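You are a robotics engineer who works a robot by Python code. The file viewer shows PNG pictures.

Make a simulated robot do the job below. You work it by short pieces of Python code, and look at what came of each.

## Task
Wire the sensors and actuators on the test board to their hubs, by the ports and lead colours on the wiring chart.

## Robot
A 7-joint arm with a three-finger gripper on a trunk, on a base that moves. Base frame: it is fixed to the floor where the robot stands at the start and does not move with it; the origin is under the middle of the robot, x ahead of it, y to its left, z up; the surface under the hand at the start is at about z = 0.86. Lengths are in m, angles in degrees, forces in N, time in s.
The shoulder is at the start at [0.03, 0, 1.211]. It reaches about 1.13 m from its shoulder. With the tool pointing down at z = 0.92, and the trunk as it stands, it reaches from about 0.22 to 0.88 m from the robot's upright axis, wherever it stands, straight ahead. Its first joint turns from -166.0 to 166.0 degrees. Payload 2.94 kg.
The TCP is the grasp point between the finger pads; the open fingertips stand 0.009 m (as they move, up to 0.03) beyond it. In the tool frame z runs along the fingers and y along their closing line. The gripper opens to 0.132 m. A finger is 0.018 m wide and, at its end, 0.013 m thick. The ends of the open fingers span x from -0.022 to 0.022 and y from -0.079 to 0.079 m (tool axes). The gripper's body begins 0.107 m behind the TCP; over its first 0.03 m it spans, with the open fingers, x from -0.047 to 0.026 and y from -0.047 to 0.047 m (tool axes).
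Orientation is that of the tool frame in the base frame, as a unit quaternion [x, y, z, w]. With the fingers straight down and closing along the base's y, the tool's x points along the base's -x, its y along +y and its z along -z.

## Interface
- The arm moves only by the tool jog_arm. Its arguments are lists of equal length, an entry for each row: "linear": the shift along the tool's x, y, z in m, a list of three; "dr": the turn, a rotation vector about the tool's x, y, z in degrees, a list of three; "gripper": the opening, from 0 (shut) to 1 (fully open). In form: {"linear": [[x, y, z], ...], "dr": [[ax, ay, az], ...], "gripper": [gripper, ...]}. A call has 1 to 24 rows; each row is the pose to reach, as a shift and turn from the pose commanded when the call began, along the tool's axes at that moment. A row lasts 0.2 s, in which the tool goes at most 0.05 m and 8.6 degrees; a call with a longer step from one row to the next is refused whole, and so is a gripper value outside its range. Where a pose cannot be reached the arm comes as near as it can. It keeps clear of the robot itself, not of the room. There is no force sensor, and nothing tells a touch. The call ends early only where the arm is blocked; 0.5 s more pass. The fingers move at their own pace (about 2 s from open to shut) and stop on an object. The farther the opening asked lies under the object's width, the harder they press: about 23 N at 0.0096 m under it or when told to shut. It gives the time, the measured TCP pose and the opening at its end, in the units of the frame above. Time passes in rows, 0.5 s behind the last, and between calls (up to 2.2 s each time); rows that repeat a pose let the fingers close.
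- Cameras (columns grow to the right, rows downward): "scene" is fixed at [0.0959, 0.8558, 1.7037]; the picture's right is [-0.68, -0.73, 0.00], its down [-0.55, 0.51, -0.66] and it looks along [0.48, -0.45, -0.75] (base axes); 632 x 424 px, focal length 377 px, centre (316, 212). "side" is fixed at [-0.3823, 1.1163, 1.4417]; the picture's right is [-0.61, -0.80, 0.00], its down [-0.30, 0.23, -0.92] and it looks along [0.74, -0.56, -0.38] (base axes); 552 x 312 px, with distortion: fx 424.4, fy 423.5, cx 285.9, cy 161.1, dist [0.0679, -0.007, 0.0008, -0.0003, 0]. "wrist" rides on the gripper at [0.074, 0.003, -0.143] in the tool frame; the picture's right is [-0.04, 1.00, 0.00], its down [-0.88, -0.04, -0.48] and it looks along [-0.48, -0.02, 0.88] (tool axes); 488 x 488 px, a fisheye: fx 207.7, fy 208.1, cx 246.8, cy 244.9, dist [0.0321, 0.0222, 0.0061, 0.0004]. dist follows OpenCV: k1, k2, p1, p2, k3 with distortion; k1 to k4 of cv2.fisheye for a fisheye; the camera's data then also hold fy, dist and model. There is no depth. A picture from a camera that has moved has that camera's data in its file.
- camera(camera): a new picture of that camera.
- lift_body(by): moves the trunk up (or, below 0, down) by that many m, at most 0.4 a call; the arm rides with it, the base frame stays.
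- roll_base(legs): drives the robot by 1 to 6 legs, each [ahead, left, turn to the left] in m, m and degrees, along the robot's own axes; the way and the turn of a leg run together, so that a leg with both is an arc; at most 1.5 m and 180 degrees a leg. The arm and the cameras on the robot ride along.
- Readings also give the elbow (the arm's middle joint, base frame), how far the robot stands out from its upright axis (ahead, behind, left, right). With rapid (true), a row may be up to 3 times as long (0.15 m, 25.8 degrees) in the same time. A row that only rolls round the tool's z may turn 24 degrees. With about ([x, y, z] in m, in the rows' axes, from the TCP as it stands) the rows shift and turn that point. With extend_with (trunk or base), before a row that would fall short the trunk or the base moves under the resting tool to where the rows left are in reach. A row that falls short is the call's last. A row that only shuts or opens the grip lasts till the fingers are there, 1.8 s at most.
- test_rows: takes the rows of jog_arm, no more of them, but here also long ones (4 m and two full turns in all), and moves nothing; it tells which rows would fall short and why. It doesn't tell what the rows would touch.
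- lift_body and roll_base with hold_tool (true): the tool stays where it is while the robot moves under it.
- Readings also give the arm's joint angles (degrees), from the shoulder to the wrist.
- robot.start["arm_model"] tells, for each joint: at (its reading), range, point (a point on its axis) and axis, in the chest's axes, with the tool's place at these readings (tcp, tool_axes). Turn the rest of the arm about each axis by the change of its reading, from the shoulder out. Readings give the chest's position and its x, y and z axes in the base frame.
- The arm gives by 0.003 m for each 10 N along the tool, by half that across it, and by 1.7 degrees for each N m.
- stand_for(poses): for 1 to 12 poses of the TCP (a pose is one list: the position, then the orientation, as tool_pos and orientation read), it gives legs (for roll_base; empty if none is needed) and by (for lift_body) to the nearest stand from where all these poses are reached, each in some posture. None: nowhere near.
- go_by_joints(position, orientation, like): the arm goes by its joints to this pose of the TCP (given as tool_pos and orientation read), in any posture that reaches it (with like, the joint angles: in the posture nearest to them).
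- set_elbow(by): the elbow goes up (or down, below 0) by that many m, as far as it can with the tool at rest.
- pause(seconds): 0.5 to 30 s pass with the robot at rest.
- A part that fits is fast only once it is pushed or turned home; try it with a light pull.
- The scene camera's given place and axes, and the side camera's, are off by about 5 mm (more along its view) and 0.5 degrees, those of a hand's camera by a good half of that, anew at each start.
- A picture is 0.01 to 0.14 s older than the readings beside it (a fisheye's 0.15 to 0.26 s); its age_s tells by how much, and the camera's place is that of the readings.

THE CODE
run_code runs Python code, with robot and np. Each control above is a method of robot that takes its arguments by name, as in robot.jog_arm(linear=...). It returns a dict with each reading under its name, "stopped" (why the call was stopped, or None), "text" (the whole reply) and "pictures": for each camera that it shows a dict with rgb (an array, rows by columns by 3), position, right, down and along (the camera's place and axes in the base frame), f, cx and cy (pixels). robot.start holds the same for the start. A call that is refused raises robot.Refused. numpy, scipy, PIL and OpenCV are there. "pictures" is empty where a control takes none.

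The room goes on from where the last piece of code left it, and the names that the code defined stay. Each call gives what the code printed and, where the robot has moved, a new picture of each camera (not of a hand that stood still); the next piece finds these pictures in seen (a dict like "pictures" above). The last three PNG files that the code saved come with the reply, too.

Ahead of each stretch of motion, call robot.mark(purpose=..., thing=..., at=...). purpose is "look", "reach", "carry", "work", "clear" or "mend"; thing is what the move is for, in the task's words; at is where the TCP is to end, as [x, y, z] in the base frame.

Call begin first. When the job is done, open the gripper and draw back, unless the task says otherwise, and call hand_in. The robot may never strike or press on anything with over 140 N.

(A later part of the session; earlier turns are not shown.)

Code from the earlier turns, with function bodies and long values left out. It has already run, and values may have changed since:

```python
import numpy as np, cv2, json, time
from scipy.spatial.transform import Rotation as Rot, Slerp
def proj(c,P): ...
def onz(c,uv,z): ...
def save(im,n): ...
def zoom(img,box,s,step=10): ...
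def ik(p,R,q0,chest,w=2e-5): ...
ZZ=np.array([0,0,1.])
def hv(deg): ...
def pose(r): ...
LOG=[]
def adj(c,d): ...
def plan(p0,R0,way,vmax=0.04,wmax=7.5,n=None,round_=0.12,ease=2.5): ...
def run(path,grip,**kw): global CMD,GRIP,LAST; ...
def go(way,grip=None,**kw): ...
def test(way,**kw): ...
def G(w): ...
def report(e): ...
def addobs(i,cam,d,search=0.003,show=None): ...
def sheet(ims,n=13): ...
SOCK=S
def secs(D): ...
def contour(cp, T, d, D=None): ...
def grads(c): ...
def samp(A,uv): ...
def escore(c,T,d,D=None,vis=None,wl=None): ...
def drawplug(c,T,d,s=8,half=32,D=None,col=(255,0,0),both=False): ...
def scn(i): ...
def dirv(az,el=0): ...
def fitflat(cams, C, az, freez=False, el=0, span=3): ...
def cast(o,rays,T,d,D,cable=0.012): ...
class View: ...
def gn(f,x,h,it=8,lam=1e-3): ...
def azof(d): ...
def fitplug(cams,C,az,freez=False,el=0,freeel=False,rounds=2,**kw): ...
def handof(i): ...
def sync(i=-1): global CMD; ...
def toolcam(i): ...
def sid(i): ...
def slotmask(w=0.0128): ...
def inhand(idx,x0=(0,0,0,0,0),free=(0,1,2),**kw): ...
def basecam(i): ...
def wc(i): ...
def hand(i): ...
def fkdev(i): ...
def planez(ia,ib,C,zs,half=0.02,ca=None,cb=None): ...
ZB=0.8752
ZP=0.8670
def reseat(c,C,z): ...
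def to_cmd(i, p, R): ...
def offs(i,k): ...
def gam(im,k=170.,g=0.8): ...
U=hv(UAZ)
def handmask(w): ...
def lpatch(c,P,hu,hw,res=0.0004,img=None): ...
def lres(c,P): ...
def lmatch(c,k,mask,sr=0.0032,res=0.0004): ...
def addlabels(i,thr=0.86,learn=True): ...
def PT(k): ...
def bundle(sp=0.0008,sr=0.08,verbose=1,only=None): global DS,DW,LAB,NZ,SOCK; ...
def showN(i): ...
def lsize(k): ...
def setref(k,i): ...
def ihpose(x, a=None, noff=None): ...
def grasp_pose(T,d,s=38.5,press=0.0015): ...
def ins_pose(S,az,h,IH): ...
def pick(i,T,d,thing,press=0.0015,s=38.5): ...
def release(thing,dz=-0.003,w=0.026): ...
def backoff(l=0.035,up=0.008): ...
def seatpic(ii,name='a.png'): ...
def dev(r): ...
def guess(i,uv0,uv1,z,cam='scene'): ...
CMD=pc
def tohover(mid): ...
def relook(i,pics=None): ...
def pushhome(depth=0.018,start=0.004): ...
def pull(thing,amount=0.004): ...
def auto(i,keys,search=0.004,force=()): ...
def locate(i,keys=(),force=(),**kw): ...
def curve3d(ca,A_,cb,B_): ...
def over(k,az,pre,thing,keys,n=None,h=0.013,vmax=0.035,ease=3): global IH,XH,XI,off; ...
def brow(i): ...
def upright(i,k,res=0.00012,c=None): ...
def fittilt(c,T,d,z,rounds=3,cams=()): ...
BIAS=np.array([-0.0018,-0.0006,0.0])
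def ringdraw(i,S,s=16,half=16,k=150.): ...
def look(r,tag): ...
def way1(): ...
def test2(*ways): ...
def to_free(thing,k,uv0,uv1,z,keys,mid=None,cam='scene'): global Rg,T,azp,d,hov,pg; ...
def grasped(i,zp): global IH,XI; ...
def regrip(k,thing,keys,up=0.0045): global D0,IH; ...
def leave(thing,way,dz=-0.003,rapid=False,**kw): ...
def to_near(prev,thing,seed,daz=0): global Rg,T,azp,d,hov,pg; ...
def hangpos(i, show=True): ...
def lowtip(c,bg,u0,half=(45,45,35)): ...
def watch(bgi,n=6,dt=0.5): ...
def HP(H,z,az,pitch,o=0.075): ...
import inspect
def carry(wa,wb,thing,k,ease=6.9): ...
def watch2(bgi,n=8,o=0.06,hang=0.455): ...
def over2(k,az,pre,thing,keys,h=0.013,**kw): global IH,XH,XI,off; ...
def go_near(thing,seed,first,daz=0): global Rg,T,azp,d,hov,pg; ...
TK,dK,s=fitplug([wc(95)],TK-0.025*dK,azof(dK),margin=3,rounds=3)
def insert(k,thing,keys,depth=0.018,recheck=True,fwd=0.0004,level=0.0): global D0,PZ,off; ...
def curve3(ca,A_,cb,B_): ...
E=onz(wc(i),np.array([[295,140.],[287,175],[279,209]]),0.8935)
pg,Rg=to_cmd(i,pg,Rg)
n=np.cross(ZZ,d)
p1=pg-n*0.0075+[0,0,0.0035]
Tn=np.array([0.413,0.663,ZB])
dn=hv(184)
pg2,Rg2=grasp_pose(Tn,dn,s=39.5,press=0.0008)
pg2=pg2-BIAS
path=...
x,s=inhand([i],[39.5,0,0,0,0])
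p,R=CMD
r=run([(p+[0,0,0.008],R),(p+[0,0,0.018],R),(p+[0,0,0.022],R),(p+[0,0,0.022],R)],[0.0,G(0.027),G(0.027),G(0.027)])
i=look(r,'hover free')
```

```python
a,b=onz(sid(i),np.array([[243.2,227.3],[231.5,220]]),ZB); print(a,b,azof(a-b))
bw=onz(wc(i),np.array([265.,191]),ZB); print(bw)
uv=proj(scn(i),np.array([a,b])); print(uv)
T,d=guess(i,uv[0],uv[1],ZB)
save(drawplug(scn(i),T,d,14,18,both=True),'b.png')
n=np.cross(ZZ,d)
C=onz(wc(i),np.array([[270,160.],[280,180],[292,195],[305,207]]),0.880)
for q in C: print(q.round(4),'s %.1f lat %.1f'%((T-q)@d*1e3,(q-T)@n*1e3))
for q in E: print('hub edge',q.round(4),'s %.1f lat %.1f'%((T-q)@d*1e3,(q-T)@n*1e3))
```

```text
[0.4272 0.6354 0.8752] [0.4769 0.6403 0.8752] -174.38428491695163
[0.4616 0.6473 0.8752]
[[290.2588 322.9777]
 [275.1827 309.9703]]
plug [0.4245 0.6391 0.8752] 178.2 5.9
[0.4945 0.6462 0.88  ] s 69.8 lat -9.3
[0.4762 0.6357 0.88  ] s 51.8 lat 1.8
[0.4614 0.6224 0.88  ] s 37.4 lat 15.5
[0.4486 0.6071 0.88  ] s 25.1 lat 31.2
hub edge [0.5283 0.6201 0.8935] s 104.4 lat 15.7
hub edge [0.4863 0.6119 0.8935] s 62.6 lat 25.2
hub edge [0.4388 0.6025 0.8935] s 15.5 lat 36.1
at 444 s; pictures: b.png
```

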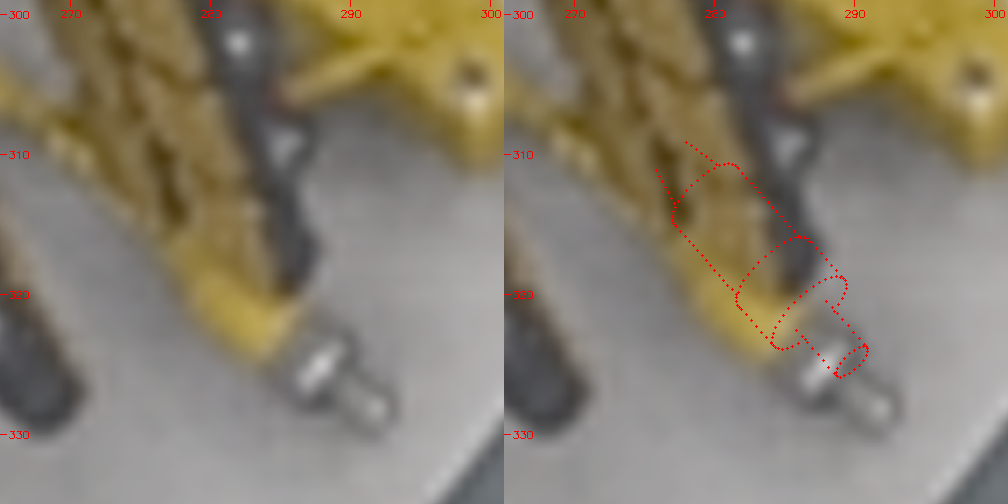

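```python
a=onz(scn(i),np.array([292.3,329.0]),ZB); print(a,bw,azof(a-bw),np.linalg.norm(a-bw))
d=hv(azof(a-bw)); T=(a+bw+d*0.052)/2; n=np.cross(ZZ,d)
save(drawplug(scn(i),T,d,14,18,both=True),'b.png')
for q in C: print(q.round(4),'s %.1f lat %.1f'%((T-q)@d*1e3,(q-T)@n*1e3))
for q in E: print('hub edge',q.round(4),'s %.1f lat %.1f'%((T-q)@d*1e3,(q-T)@n*1e3))
C=curve3(sid(i),[(226,215.3),(231,215.3),(236,214.8),(243,212),(248,210)],wc(i),[(252,140),(264,152),(272,166),(280,180),(292,195),(305,207),(318,214)])
for q in C: print(q.round(4),'s %.1f lat %.1f h %.1f'%((T-q)@d*1e3,(q-T)@n*1e3,(q[2]-0.8685)*1e3))
```

```text
[0.4128 0.6415 0.8752] [0.4616 0.6473 0.8752] -173.23330469784278 0.04918824973676492
[0.4945 0.6462 0.88  ] s 83.1 lat 5.0
[0.4762 0.6357 0.88  ] s 63.7 lat 13.3
[0.4614 0.6224 0.88  ] s 47.4 lat 24.7
[0.4486 0.6071 0.88  ] s 32.9 lat 38.4
hub edge [0.5283 0.6201 0.8935] s 113.6 lat 34.8
hub edge [0.4863 0.6119 0.8935] s 70.9 lat 38.0
hub edge [0.4388 0.6025 0.8935] s 22.7 lat 41.9
[0.494  0.6465 0.8837] s 82.6 lat 4.6 h 15.2
[0.4815 0.6385 0.8865] s 69.3 lat 11.1 h 18.0
[0.4713 0.6294 0.8895] s 58.0 lat 19.0 h 21.0
[0.4606 0.6143 0.8974] s 45.7 lat 32.7 h 28.9
[0.456  0.6017 0.901 ] s 39.7 lat 44.7 h 32.5
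at 444 s; pictures: b.png
```

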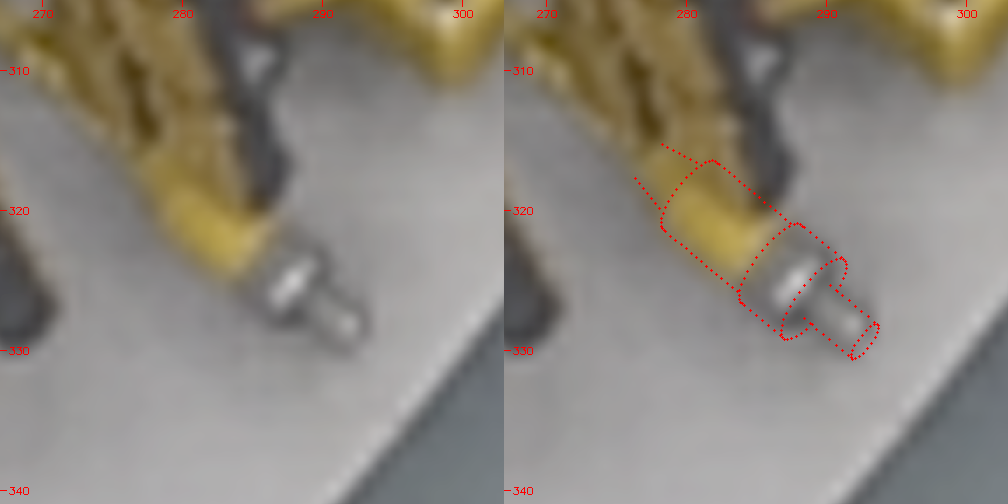

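```python
pg,Rg=grasp_pose(T,d,s=39.5,press=0.0008); pg,Rg=to_cmd(i,pg,Rg)
robot.mark(purpose='reach',thing='fifth yellow lead, free plug',at=pg.tolist())
p=CMD[0]
r=go([(p+d*0.012+n*0.004,Rg),(pg+d*0.019+[0,0,0.022],Rg)],G(0.025),vmax=0.012,ease=1.5,tail=2)
i=look(r,'hover free'); locate(i,['X4','X5'])
T,d,s=fitplug([wc(i)],T-0.025*d,azof(d),margin=4,rounds=4); print(T,round(azof(d),1),round(s,1))
a,b,s2=fittilt(wc(i),T,d,ZB); print('tilt %.1f'%np.degrees(np.arcsin(b[2])),round(s2,1))
save(drawplug(wc(i),T,d,8,34,both=True),'a.png')
```

```text
#123 hover free t=445 w=0.0252 J [-41, 46, 18, 70, 15, 56, -136] read-cmd [-2.4 -0.5 -0.2] rot [-0.2 -0.   0. ]
  N 123 [ 0.1 -0.   0.7] [ 0.    0.04 -0.01] hand-cmd [-2.8 -0.5 -0.7] n 5 med 0.05 []
[0.4113 0.6414 0.8752] -173.1 5.8
tilt -19.7 5.5
at 446 s; pictures: scene, wrist, side, a.png
```

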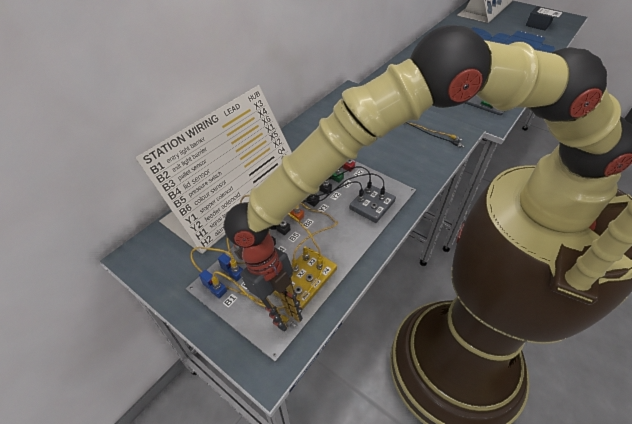

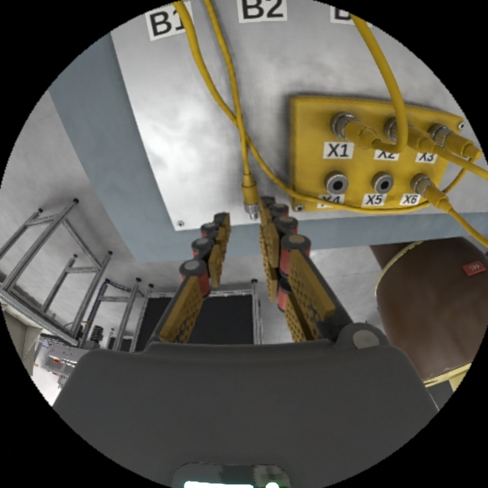

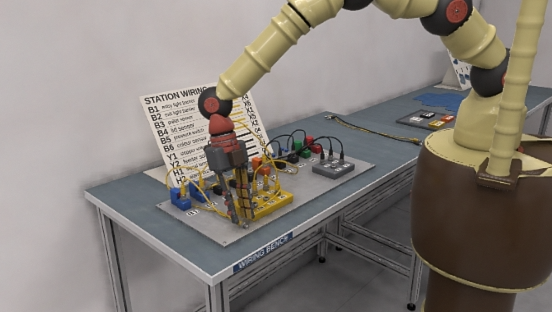

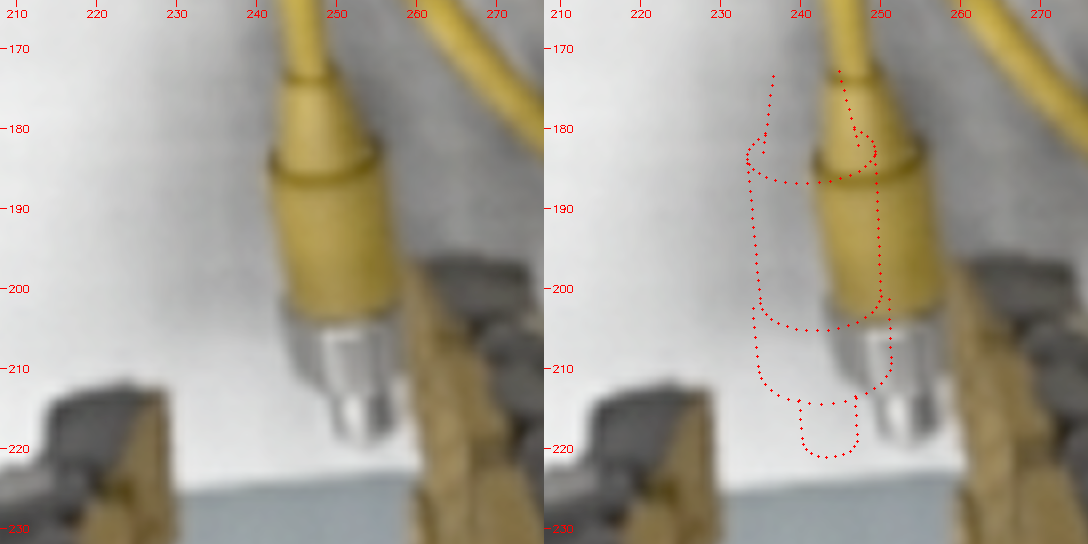

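```python
T,d=guess(i,(253.5,219.3),(246.7,173),ZB,'wrist')
i2=look(LAST,'hover free again'); locate(i2,['X4','X5'])
T2,d2,s=fitplug([wc(i2)],T-0.025*d,azof(d),margin=4,rounds=4); print(T2,round(azof(d2),1),round(s,1))
save(np.hstack([drawplug(wc(i),T,d,8,34),drawplug(wc(i2),T2,d2,8,34)]),'a.png')
n=np.cross(ZZ,d2)
for q in C: print(q.round(4),'s %.1f lat %.1f h %.1f'%((T2-q)@d2*1e3,(q-T2)@n*1e3,(q[2]-0.8685)*1e3))
for q in E: print('hub edge',q.round(4),'s %.1f lat %.1f'%((T2-q)@d2*1e3,(q-T2)@n*1e3))
```

```text
plug [0.4133 0.6318 0.8752] -167.6 5.5
#124 hover free again t=445 w=0.0252 J [-41, 46, 18, 70, 15, 56, -136] read-cmd [-2.4 -0.5 -0.2] rot [-0.2 -0.   0. ]
  N 124 [ 0.1 -0.   0.7] [ 0.    0.04 -0.01] hand-cmd [-2.8 -0.5 -0.7] n 5 med 0.06 []
[0.4135 0.6309 0.8752] -166.7 5.5
[0.494  0.6465 0.8837] s 81.9 lat 3.3 h 15.2
[0.4815 0.6385 0.8865] s 68.0 lat 8.3 h 18.0
[0.4713 0.6294 0.8895] s 55.9 lat 14.8 h 21.0
[0.4606 0.6143 0.8974] s 42.0 lat 27.0 h 28.9
[0.456  0.6017 0.901 ] s 34.7 lat 38.2 h 32.5
hub edge [0.5283 0.6201 0.8935] s 109.3 lat 36.9
hub edge [0.4863 0.6119 0.8935] s 66.5 lat 35.2
hub edge [0.4388 0.6025 0.8935] s 18.1 lat 33.5
at 446 s; pictures: a.png
```

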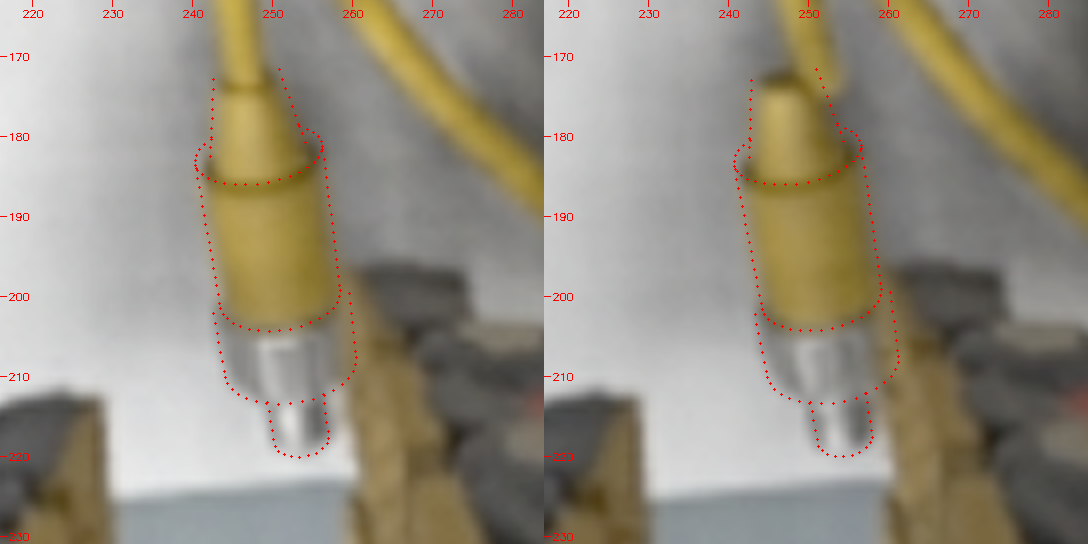

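```python
i=look(LAST,'hover free again'); locate(i,['X4','X5'],verbose=False)
T,d,s=fitplug([wc(i)],T2-0.025*d2,azof(d2),margin=4,rounds=4); print(T,round(azof(d),1),round(s,1))
if np.linalg.norm(T-T2)<0.004:
    pg,Rg=grasp_pose(T,d,s=39.3,press=0.0008); pg,Rg=to_cmd(i,pg,Rg); n=np.cross(ZZ,d)
    robot.mark(purpose='reach',thing='fifth yellow lead, free plug',at=pg.tolist())
    P=[(0.023,0.021),(0.024,0.015),(0.023,0.008),(0.019,0.004),(0.012,0.0035),(0.005,0.003),(0.0008,0.002),(0,0.0005),(0,0),(0,0)]
    r=run([(pg+d*a+[0,0,h],Rg) for a,h in P],[G(0.025)]*9+[0.0])
    i=look(r,'closed'); print(grasped(i,ZB))
    save(gam(zoom(LOG[i]['pics']['wrist']['rgb'],(195,160,315,280),8,10),200.),'a.png')
    save(gam(zoom(LOG[i]['pics']['side']['rgb'],(200,180,300,240),10,10),230.),'c.png')
else: save(drawplug(wc(i),T,d,8,34,both=True),'a.png')
```

```text
#125 hover free again t=445 w=0.0252 J [-41, 46, 18, 70, 15, 56, -136] read-cmd [-2.4 -0.5 -0.2] rot [-0.2 -0.   0. ]
[0.4135 0.6309 0.8752] -166.7 5.6
#126 closed t=449 w=0.0130 J [-40, 50, 18, 66, 14, 58, -142] read-cmd [-3.2  0.1  0.7] rot [-0.1 -0.2  0.2]
in hand [38.88 -0.2   0.04  0.    0.  ] 5.3 low corner z 0.8671 tip z-plane 0.6 mm
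True
at 449 s; pictures: scene, wrist, side, g.png, a.png, c.png
```

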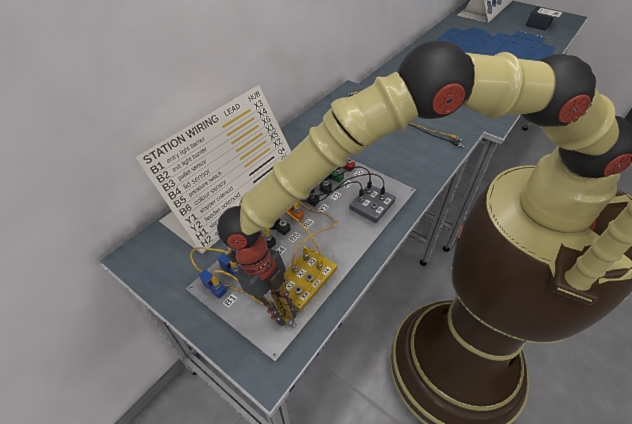

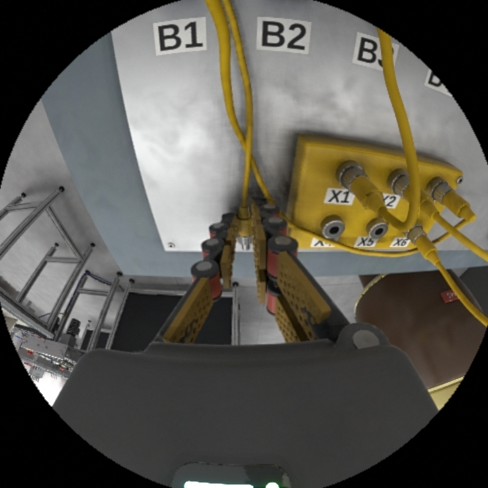

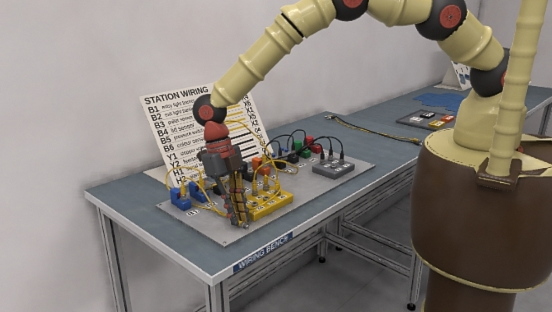

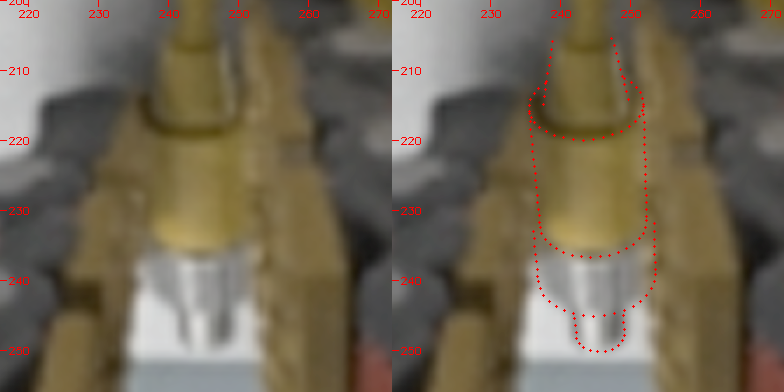

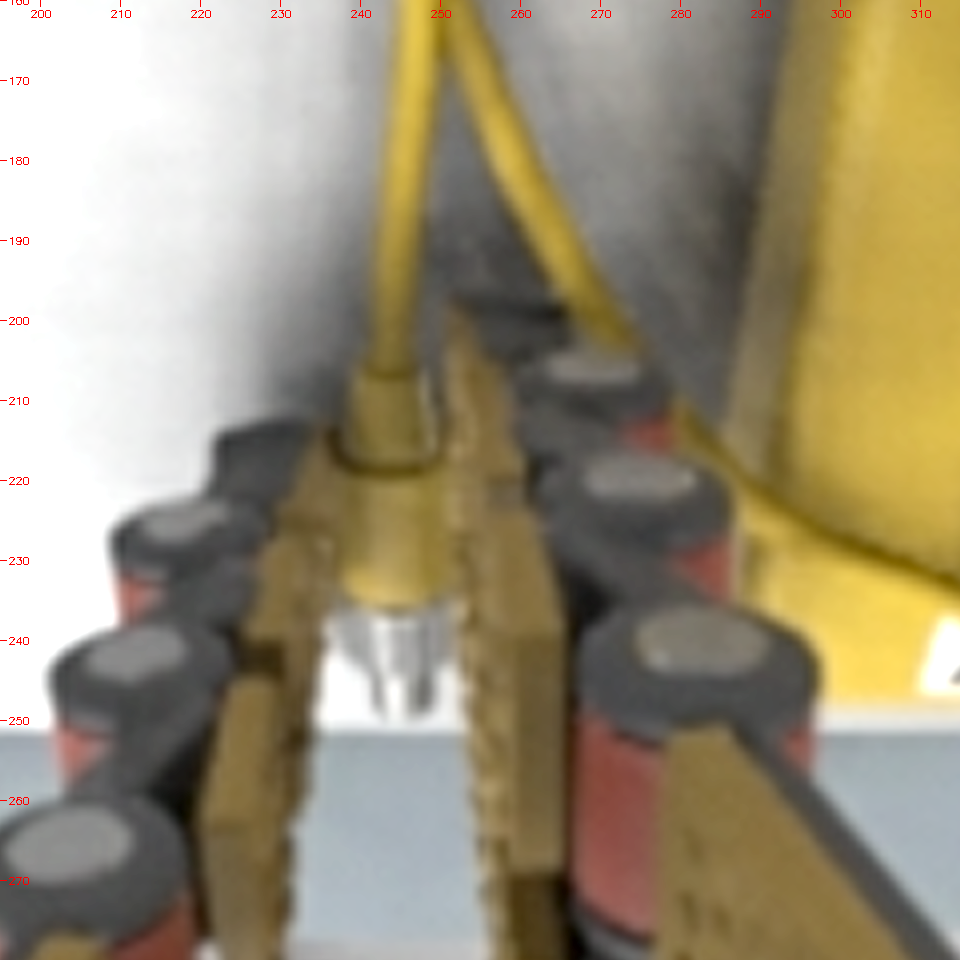

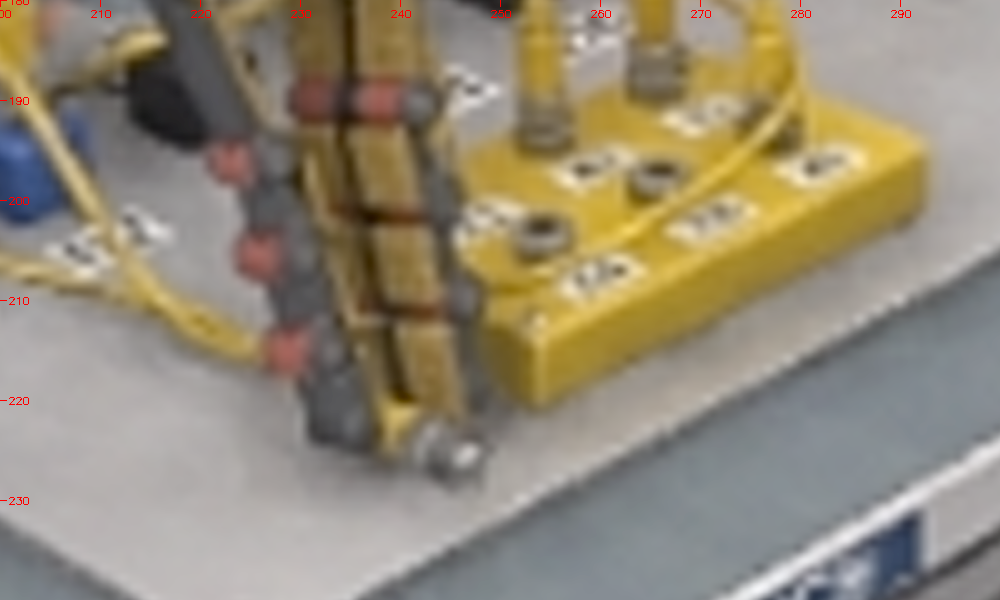

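```python
p0=CMD[0]; az0=azof(CMD[1][:,0]); print(p0,az0)
i=over2('X4',10,lambda ph,Rh:[(p0+[-0.004,0.005,0.035],az0,104),([0.44,0.632,0.985],12,65),([0.432,0.60,0.995],10,28),(ph+[0,0.002,0.02],Rh)],'fifth yellow lead',['X5','B5'],vmax=0.02,wmax=7,ease=2,tail=4)
save(gam(zoom(LOG[i]['pics']['scene']['rgb'],(185,210,345,350),5,10),230.),'b.png')
save(gam(zoom(LOG[i]['pics']['wrist']['rgb'],(130,150,320,330),5,10),200.),'c.png')
```

```text
[0.4551 0.6406 0.9014] 13.335827181445211
ik worst 0.0000 min [ -66.   16.   17.   65.  -99.   34. -142.] max [-39.  50.  64.  82.  13.  70. -20.] step [ 5.  8. 12.  8. 26. 13. 28.]
#127 over X4 t=453 w=0.0130 J [-66, 26, 58, 79, -99, 70, -17] read-cmd [-3.  -0.2 -0.7] rot [ 0.1 -0.3  0.1]
  N 127 [-0.4 -0.7 -0.1] [-0.05 -0.13 -0.06] hand-cmd [-2.5 -0.2  0. ] n 4 med 0.16 []
in hand now [38.8   0.28 -0.53  0.    0.  ] 5.6 at grip [38.88 -0.2   0.04  0.    0.  ]
tip - X4 (mm) [-0.8   0.24 13.01] axis [-0.006  0.01  -1.   ]
at 453 s; pictures: scene, wrist, side, a.png, b.png, c.png
```

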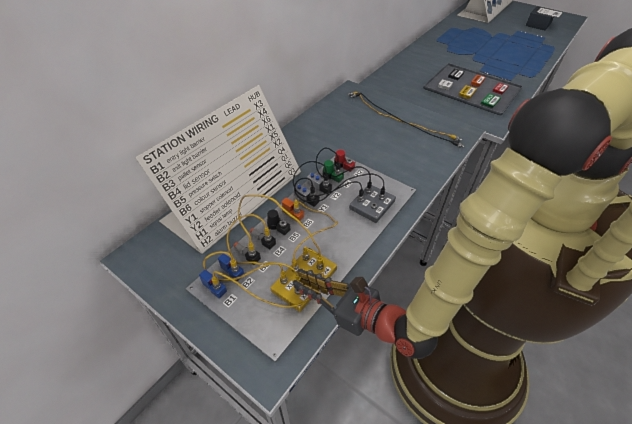

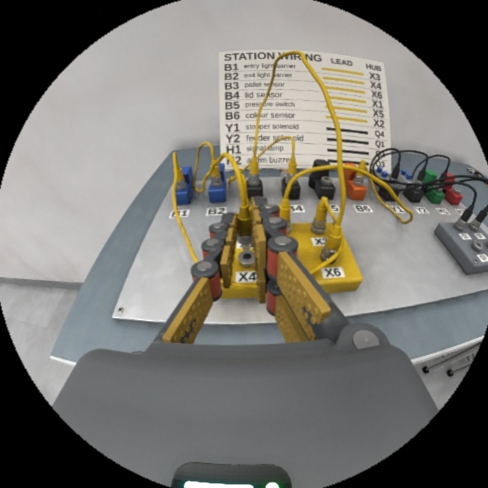

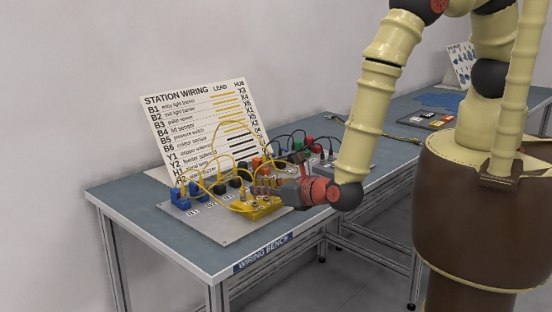

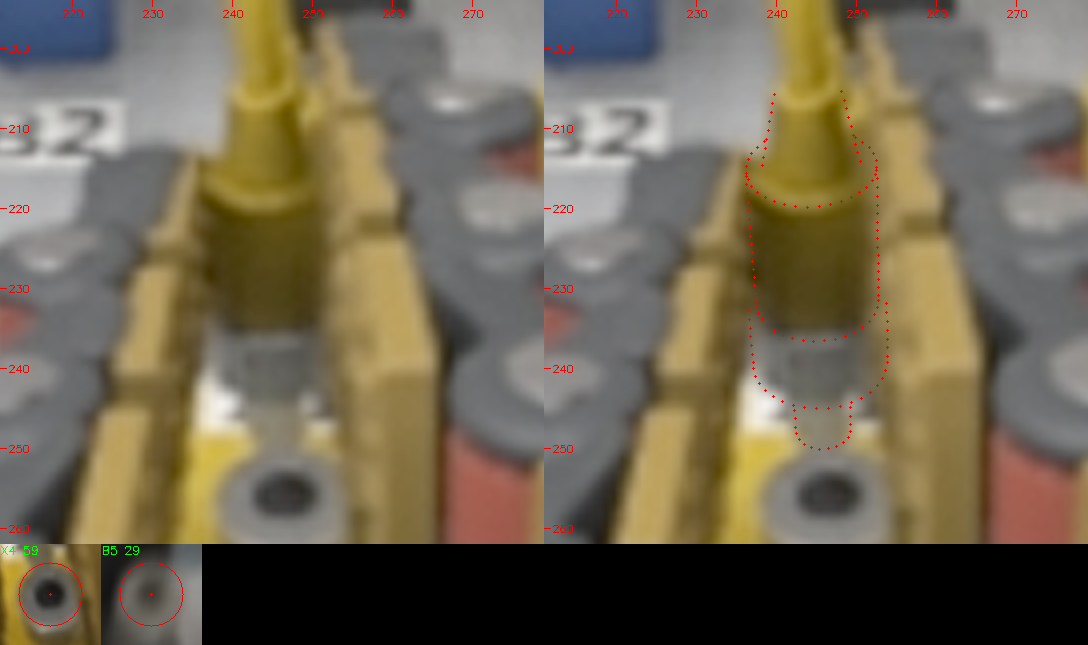

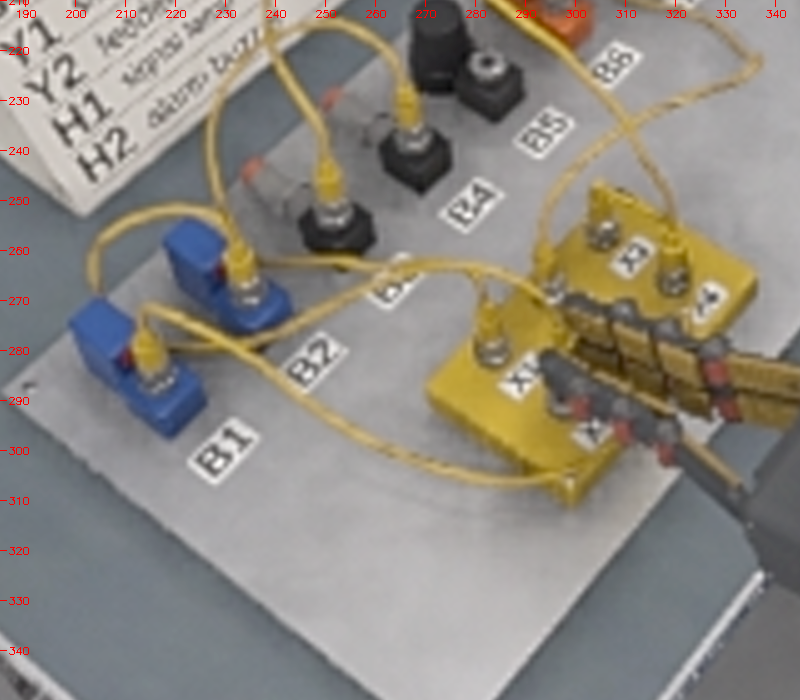

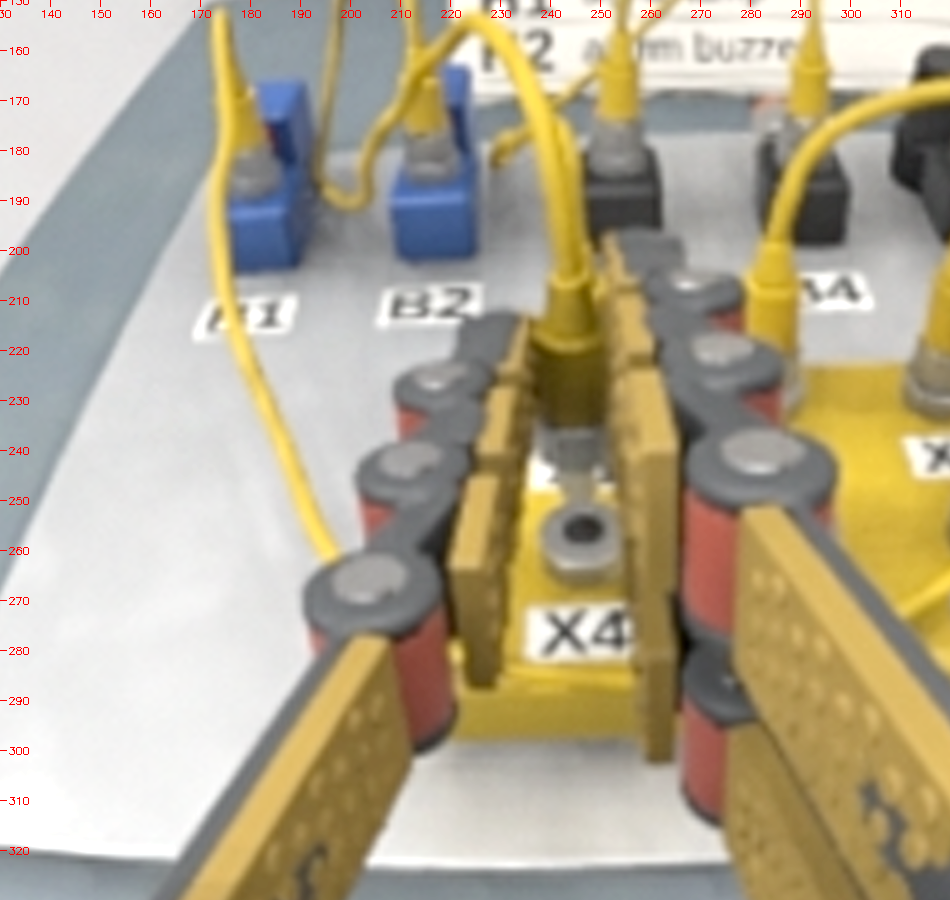

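```python
IH=ihpose([38.8,0.0,-0.25,0,0]); off=offs(i,'X4')
print(insert('X4','fifth yellow lead',[]))
```

```text
tip - X4 (mm) [-0.82  0.37 13.01] axis [-0.005  0.005 -1.   ]
#128 low X4 t=454 w=0.0130 J [-66, 27, 58, 78, -99, 70, -17] read-cmd [-2.9 -0.  -0.1] rot [ 0.1 -0.3  0.2]
tip - X4 (mm) [0.85 0.72 4.36] axis [-0.007  0.007 -1.   ]
#129 entry X4 t=456 w=0.0130 J [-66, 28, 58, 78, -100, 71, -16] read-cmd [-2.5 -0.   1.9] rot [0.1 0.  0.3]
tip - X4 (mm) [ 0.27  0.43 -2.45] axis [-0.001  0.01  -1.   ]
entry lag [0.73 1.98 0.31] slip px -0.0
push lag [4.98 5.78 1.27]
#130 home X4 t=457 w=0.0130 J [-66, 31, 58, 76, -100, 72, -16] read-cmd [-2.9  0.1  6.6] rot [-0.1  1.   0.1]
  N 130 [-0.4  0.3  0.2] [ 0.01  0.01 -0.  ] hand-cmd [-3.1  0.5  6.3] n 1 med 0.01 []
tip - X4 (mm) [  0.38   0.47 -11.33] axis [ 0.016  0.009 -1.   ]
slip px -0.0
True
at 457 s; pictures: scene, wrist, side, a.png
```

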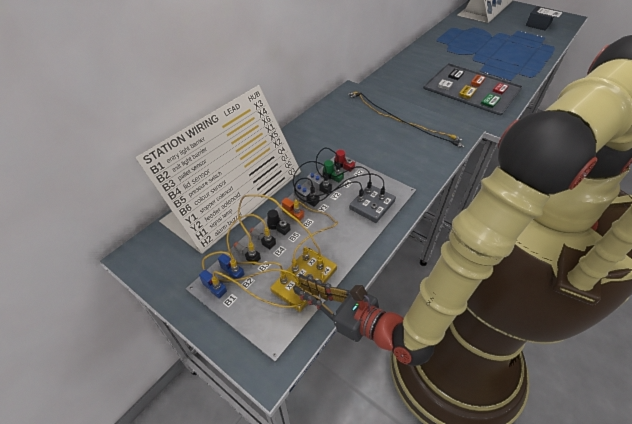

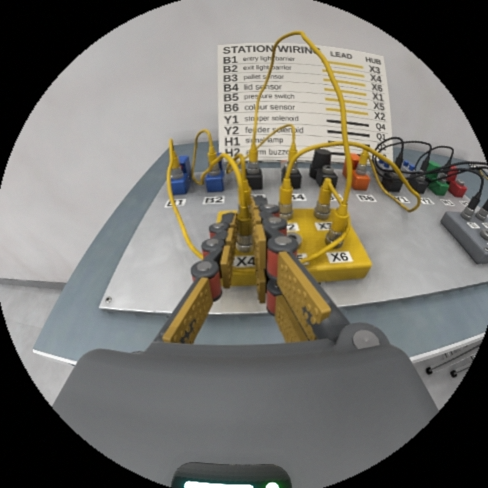

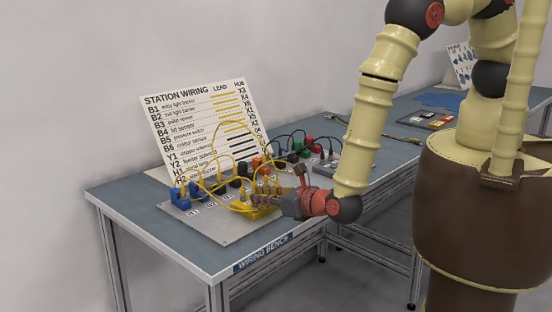

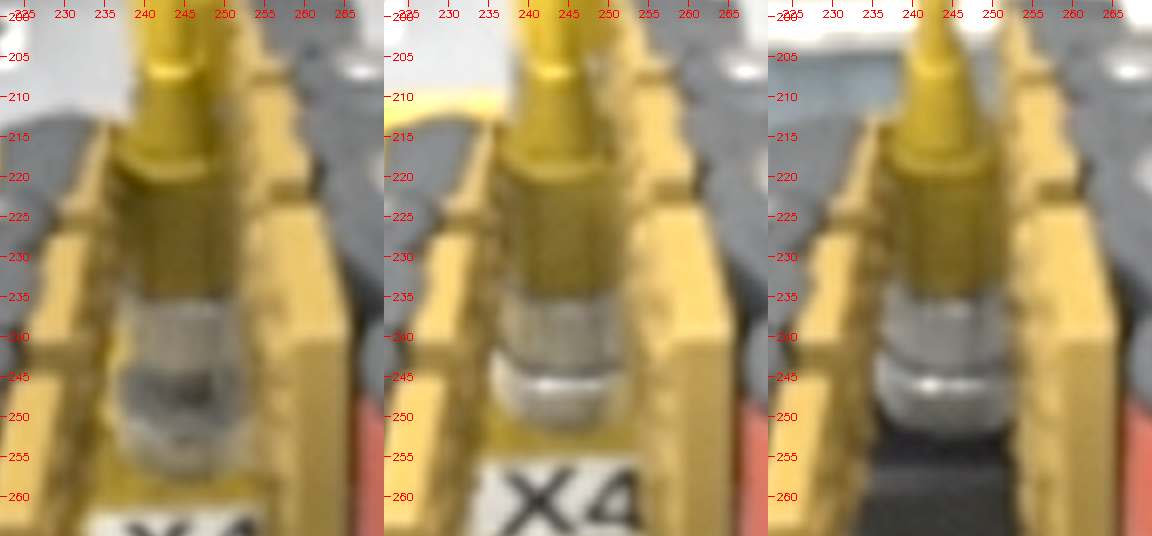

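```python
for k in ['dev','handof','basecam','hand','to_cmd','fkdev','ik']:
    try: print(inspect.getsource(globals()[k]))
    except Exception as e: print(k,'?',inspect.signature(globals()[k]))
print(BIAS, LAST['robot x, y, heading'], LAST['chest position'], LAST['stands out'])
print({k:SOCK[k].round(4).tolist() for k in ('Q1','Q2','Q3','Q4','H1','H2','B5','B6','X5')})
save(gam(zoom(LOG[-1]['pics']['scene']['rgb'],(270,130,430,280),6,10),200.),'a.png')
save(gam(zoom(LOG[109]['pics']['side']['rgb'],(240,110,400,210),6,10),200.),'b.png')
save(gam(zoom(LOG[-1]['pics']['scene']['rgb'],(335,80,475,160),7,10),200.),'c.png')
```

```text
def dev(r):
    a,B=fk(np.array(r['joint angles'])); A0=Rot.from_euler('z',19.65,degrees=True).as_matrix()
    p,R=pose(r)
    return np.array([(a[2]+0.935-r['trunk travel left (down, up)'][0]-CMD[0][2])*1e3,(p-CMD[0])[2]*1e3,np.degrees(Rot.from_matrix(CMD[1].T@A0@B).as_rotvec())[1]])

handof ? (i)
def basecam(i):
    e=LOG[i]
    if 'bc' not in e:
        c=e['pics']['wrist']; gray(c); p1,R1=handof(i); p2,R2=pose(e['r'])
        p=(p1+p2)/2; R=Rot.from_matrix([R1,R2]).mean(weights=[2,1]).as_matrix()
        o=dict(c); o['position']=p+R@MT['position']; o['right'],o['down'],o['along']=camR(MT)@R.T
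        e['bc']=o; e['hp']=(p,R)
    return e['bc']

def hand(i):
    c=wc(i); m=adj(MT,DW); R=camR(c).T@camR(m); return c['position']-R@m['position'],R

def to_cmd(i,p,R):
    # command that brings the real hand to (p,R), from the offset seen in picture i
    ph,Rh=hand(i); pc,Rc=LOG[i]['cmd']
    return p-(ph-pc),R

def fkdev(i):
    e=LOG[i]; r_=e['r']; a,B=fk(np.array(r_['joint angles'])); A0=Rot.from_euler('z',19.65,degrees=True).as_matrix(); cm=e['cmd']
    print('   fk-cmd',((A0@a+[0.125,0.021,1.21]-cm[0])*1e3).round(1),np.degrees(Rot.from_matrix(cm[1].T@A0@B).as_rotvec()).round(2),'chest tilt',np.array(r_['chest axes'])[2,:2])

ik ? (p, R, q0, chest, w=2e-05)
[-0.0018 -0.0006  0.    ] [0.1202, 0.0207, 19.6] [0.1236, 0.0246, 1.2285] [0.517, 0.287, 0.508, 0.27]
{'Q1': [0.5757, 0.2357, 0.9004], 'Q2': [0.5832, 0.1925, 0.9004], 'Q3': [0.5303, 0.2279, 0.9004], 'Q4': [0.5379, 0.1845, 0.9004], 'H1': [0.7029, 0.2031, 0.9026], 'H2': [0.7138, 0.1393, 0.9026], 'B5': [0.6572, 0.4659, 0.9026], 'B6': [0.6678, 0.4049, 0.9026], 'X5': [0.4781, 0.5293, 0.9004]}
at 457 s; pictures: a.png, b.png, c.png
```

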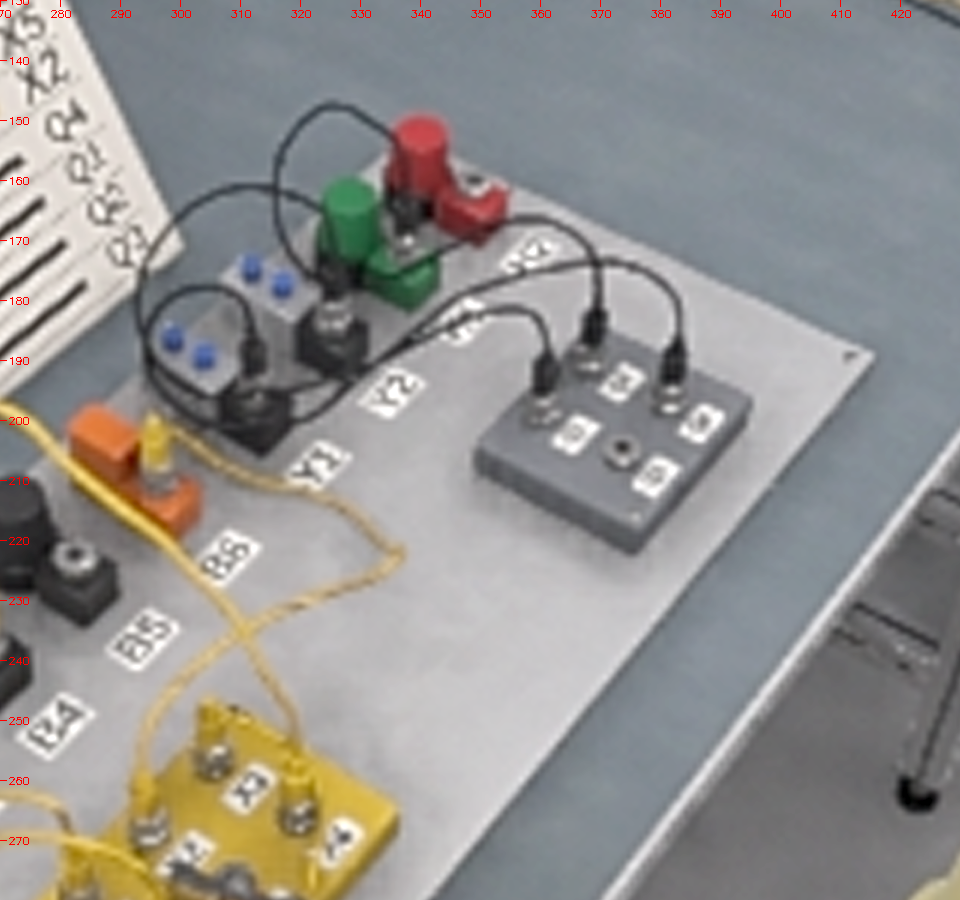

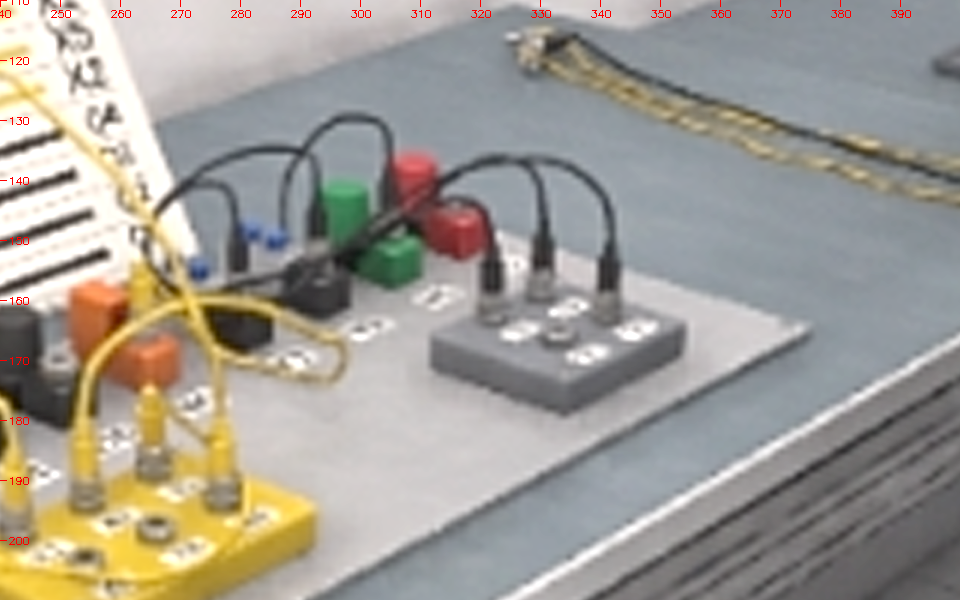

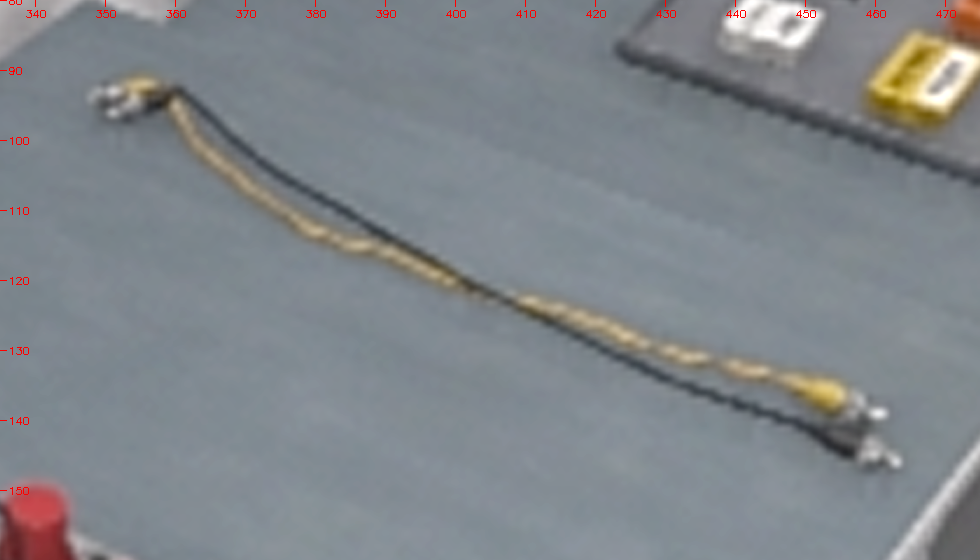

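```python
A0=Rot.from_euler('z',19.65,degrees=True).as_matrix()
def solve(ch,p,R,q0):
    q,e=ik(A0.T@(np.array(p)-ch),A0.T@R,np.array(q0,float),np.zeros(3)); W=np.array(p)-R[:,2]*0.268
    return q.round().astype(int).tolist(),round(float(e),4),'wrist r %.3f z %.2f'%(np.linalg.norm(W[:2]-ch[:2]),W[2])
IH0=ihpose([39.5,0,0,0,0])
T6,d6=guess(len(LOG)-1,(461.5,139),(449,135),ZP); T6,d6,s=fitplug([wc(109)],T6-0.025*d6,azof(d6),margin=3,rounds=3); print(T6,azof(d6))
for c in ([0.135,-0.125],[0.14,-0.145],[0.14,-0.175]):
    ch=np.array(c+[1.21]); print('chest',c,'u',round(ch@U,3))
    print(' K3',solve(ch,*grasp_pose(TK,dK),[35,15,45,90,-12,42,160]))
    print(' #6',solve(ch,*grasp_pose(T6,d6),[35,15,45,90,-12,42,160]))
    print(' Q3',solve(ch,*ins_pose(SOCK['Q3'],8,-0.011,IH0),[-55,15,55,110,-110,70,-5]))
    print(' H2',solve(ch,*ins_pose(SOCK['H2'],9,-0.011,IH0),[-25,15,55,110,-145,70,-5]))
    print(' B5',solve(ch,*ins_pose(SOCK['B5'],21,-0.011,IH0),[-45,25,55,90,-130,70,-5]))
    print(' X5',solve(ch,*ins_pose(SOCK['X5'],10,-0.011,IH0),[-65,45,40,70,-100,70,-15]))
    print(' #6far',solve(ch,*grasp_pose(np.array([1.02,-0.195,ZP]),hv(95)),[25,60,5,60,-15,40,-90]))
```

```text
plug [ 0.5459 -0.271   0.867 ] -165.1 4.6
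[ 0.5445 -0.2649  0.867 ] -172.30878826113852
chest [0.135, -0.125] u 0.111
 K3 ([32, 13, 47, 94, -9, 41, 166], 0.0, 'wrist r 0.502 z 1.15')
 #6 ([35, 17, 45, 89, -9, 44, 165], 0.0, 'wrist r 0.536 z 1.15')
 Q3 ([-54, 21, 60, 104, -115, 76, 4], 0.0, 'wrist r 0.334 z 1.00')
 H2 ([-18, 22, 57, 102, -151, 75, 1], 0.0, 'wrist r 0.371 z 1.01')
 B5 ([-45, 36, 47, 78, -131, 60, -15], 0.0, 'wrist r 0.553 z 1.01')
 X5 ([-67, 44, 38, 72, -95, 70, -26], 0.0, 'wrist r 0.608 z 1.00')
 #6far ([32, 94, -10, 16, 15, 82, -109], 0.0164, 'wrist r 0.913 z 1.15')
chest [0.14, -0.145] u 0.113
 K3 ([30, 12, 48, 95, -9, 40, 167], 0.0, 'wrist r 0.494 z 1.15')
 #6 ([33, 16, 46, 91, -8, 43, 166], 0.0, 'wrist r 0.527 z 1.15')
 Q3 ([-56, 22, 58, 102, -113, 75, 2], 0.0, 'wrist r 0.351 z 1.00')
 H2 ([-21, 23, 57, 101, -148, 74, 0], 0.0, 'wrist r 0.379 z 1.01')
 B5 ([-46, 37, 46, 76, -129, 60, -17], 0.0, 'wrist r 0.568 z 1.01')
 X5 ([-67, 47, 36, 69, -94, 70, -29], 0.0, 'wrist r 0.628 z 1.00')
 #6far ([31, 94, -10, 16, 15, 82, -108], 0.0111, 'wrist r 0.905 z 1.15')
chest [0.14, -0.175] u 0.108
 K3 ([26, 12, 48, 96, -7, 40, 170], 0.0, 'wrist r 0.490 z 1.15')
 #6 ([29, 15, 46, 92, -7, 43, 169], 0.0, 'wrist r 0.522 z 1.15')
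 Q3 ([-57, 24, 56, 100, -111, 74, -1], 0.0, 'wrist r 0.379 z 1.00')
 H2 ([-25, 24, 55, 99, -144, 72, -1], 0.0, 'wrist r 0.399 z 1.01')
 B5 ([-47, 40, 43, 73, -126, 58, -20], 0.0, 'wrist r 0.595 z 1.01')
 X5 ([-67, 50, 34, 65, -93, 70, -32], 0.0, 'wrist r 0.658 z 1.00')
 #6far ([29, 94, -10, 16, 16, 83, -106], 0.0079, 'wrist r 0.900 z 1.15')
at 457 s; pictures: none, as the robot has not moved
```

```python
p=CMD[0]
w1=[backoff(),(np.r_[p[:2]-hv(10)[:2]*0.04+[0,-0.02],1.09],-8,36),([0.47,0.34,1.16],-90,72),([0.53,0.17,1.15],-165,95)]
if test2(w1) and pull('fifth yellow lead in X4'):
    r=leave('fifth yellow lead in X4',w1,vmax=0.05,wmax=9.5,ease=2,tail=0,n=22,rapid=True)
    if not r.get('bad'):
        i0=look(r,'before roll'); locate(i0,['Q3','H2'])
        robot.mark(purpose='reach',thing='last black lead, near plug',at=grasp_pose(TK,dK)[0].tolist())
        r=robot.roll_base(legs=[[-0.044,-0.170,0.0]]); LAST=r; print(r['text'])
        pm,Rm=pose(r); CMD=(pm-BIAS,Rm)
        i=look(r,'after roll'); locate(i,['Q3','H2'])
```

```text
ik worst 0.0000 min [ -69.  -23.   37.   76. -100.   48.  -42.] max [ -0.  31.  58. 107.  -1.  71.   5.] step [ 8.  9.  8.  6. 18.  4. 15.]
pull lag [-2.11 -2.9  -0.08] hand rose 1.1 mm of 9.8
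#131 before roll t=463 w=0.0281 J [-1, -23, 40, 110, 0, 48, 6] read-cmd [-1.4  1.8 -0.2] rot [-0.2  0.1 -0. ]
  N 131 [ 0.5 -0.4  0. ] [-0.02 -0.02 -0.01] hand-cmd [-1.9  2.2 -0.5] n 4 med 0.13 []
clock: 465.1
tool_pos: [0.5433, 0.002, 1.1491]
orientation: [-0.132, 0.99, 0.007, 0.041]
width: 0.0281
joint angles: [-0.8, -22.5, 40.3, 109.7, -0.3, 47.5, 5.5]
elbow: [0.1852, -0.1354, 1.635]
trunk travel left (down, up): [-0.294, 0.246]
robot x, y, heading: [0.1363, -0.1493, 19.8]
stands out: [0.47, 0.29, 0.286, 0.271]
chest position: [0.1403, -0.146, 1.2283]
chest axes: [[0.9412, 0.3378, -0.003], [-0.3378, 0.9412, -0.0025], [0.002, 0.0033, 1.0]]
#132 after roll t=465 w=0.0281 J [-1, -22, 40, 110, 0, 48, 6] read-cmd [-1.2 -0.  -0.2] rot [ 0.1 -0.  -0. ]
  N 132 [-0.1 -0.2 -0.2] [-0. -0.  0.] hand-cmd [-1.5 -0.2 -0.1] n 5 med 0.11 []
at 465 s; pictures: scene, wrist, side
```

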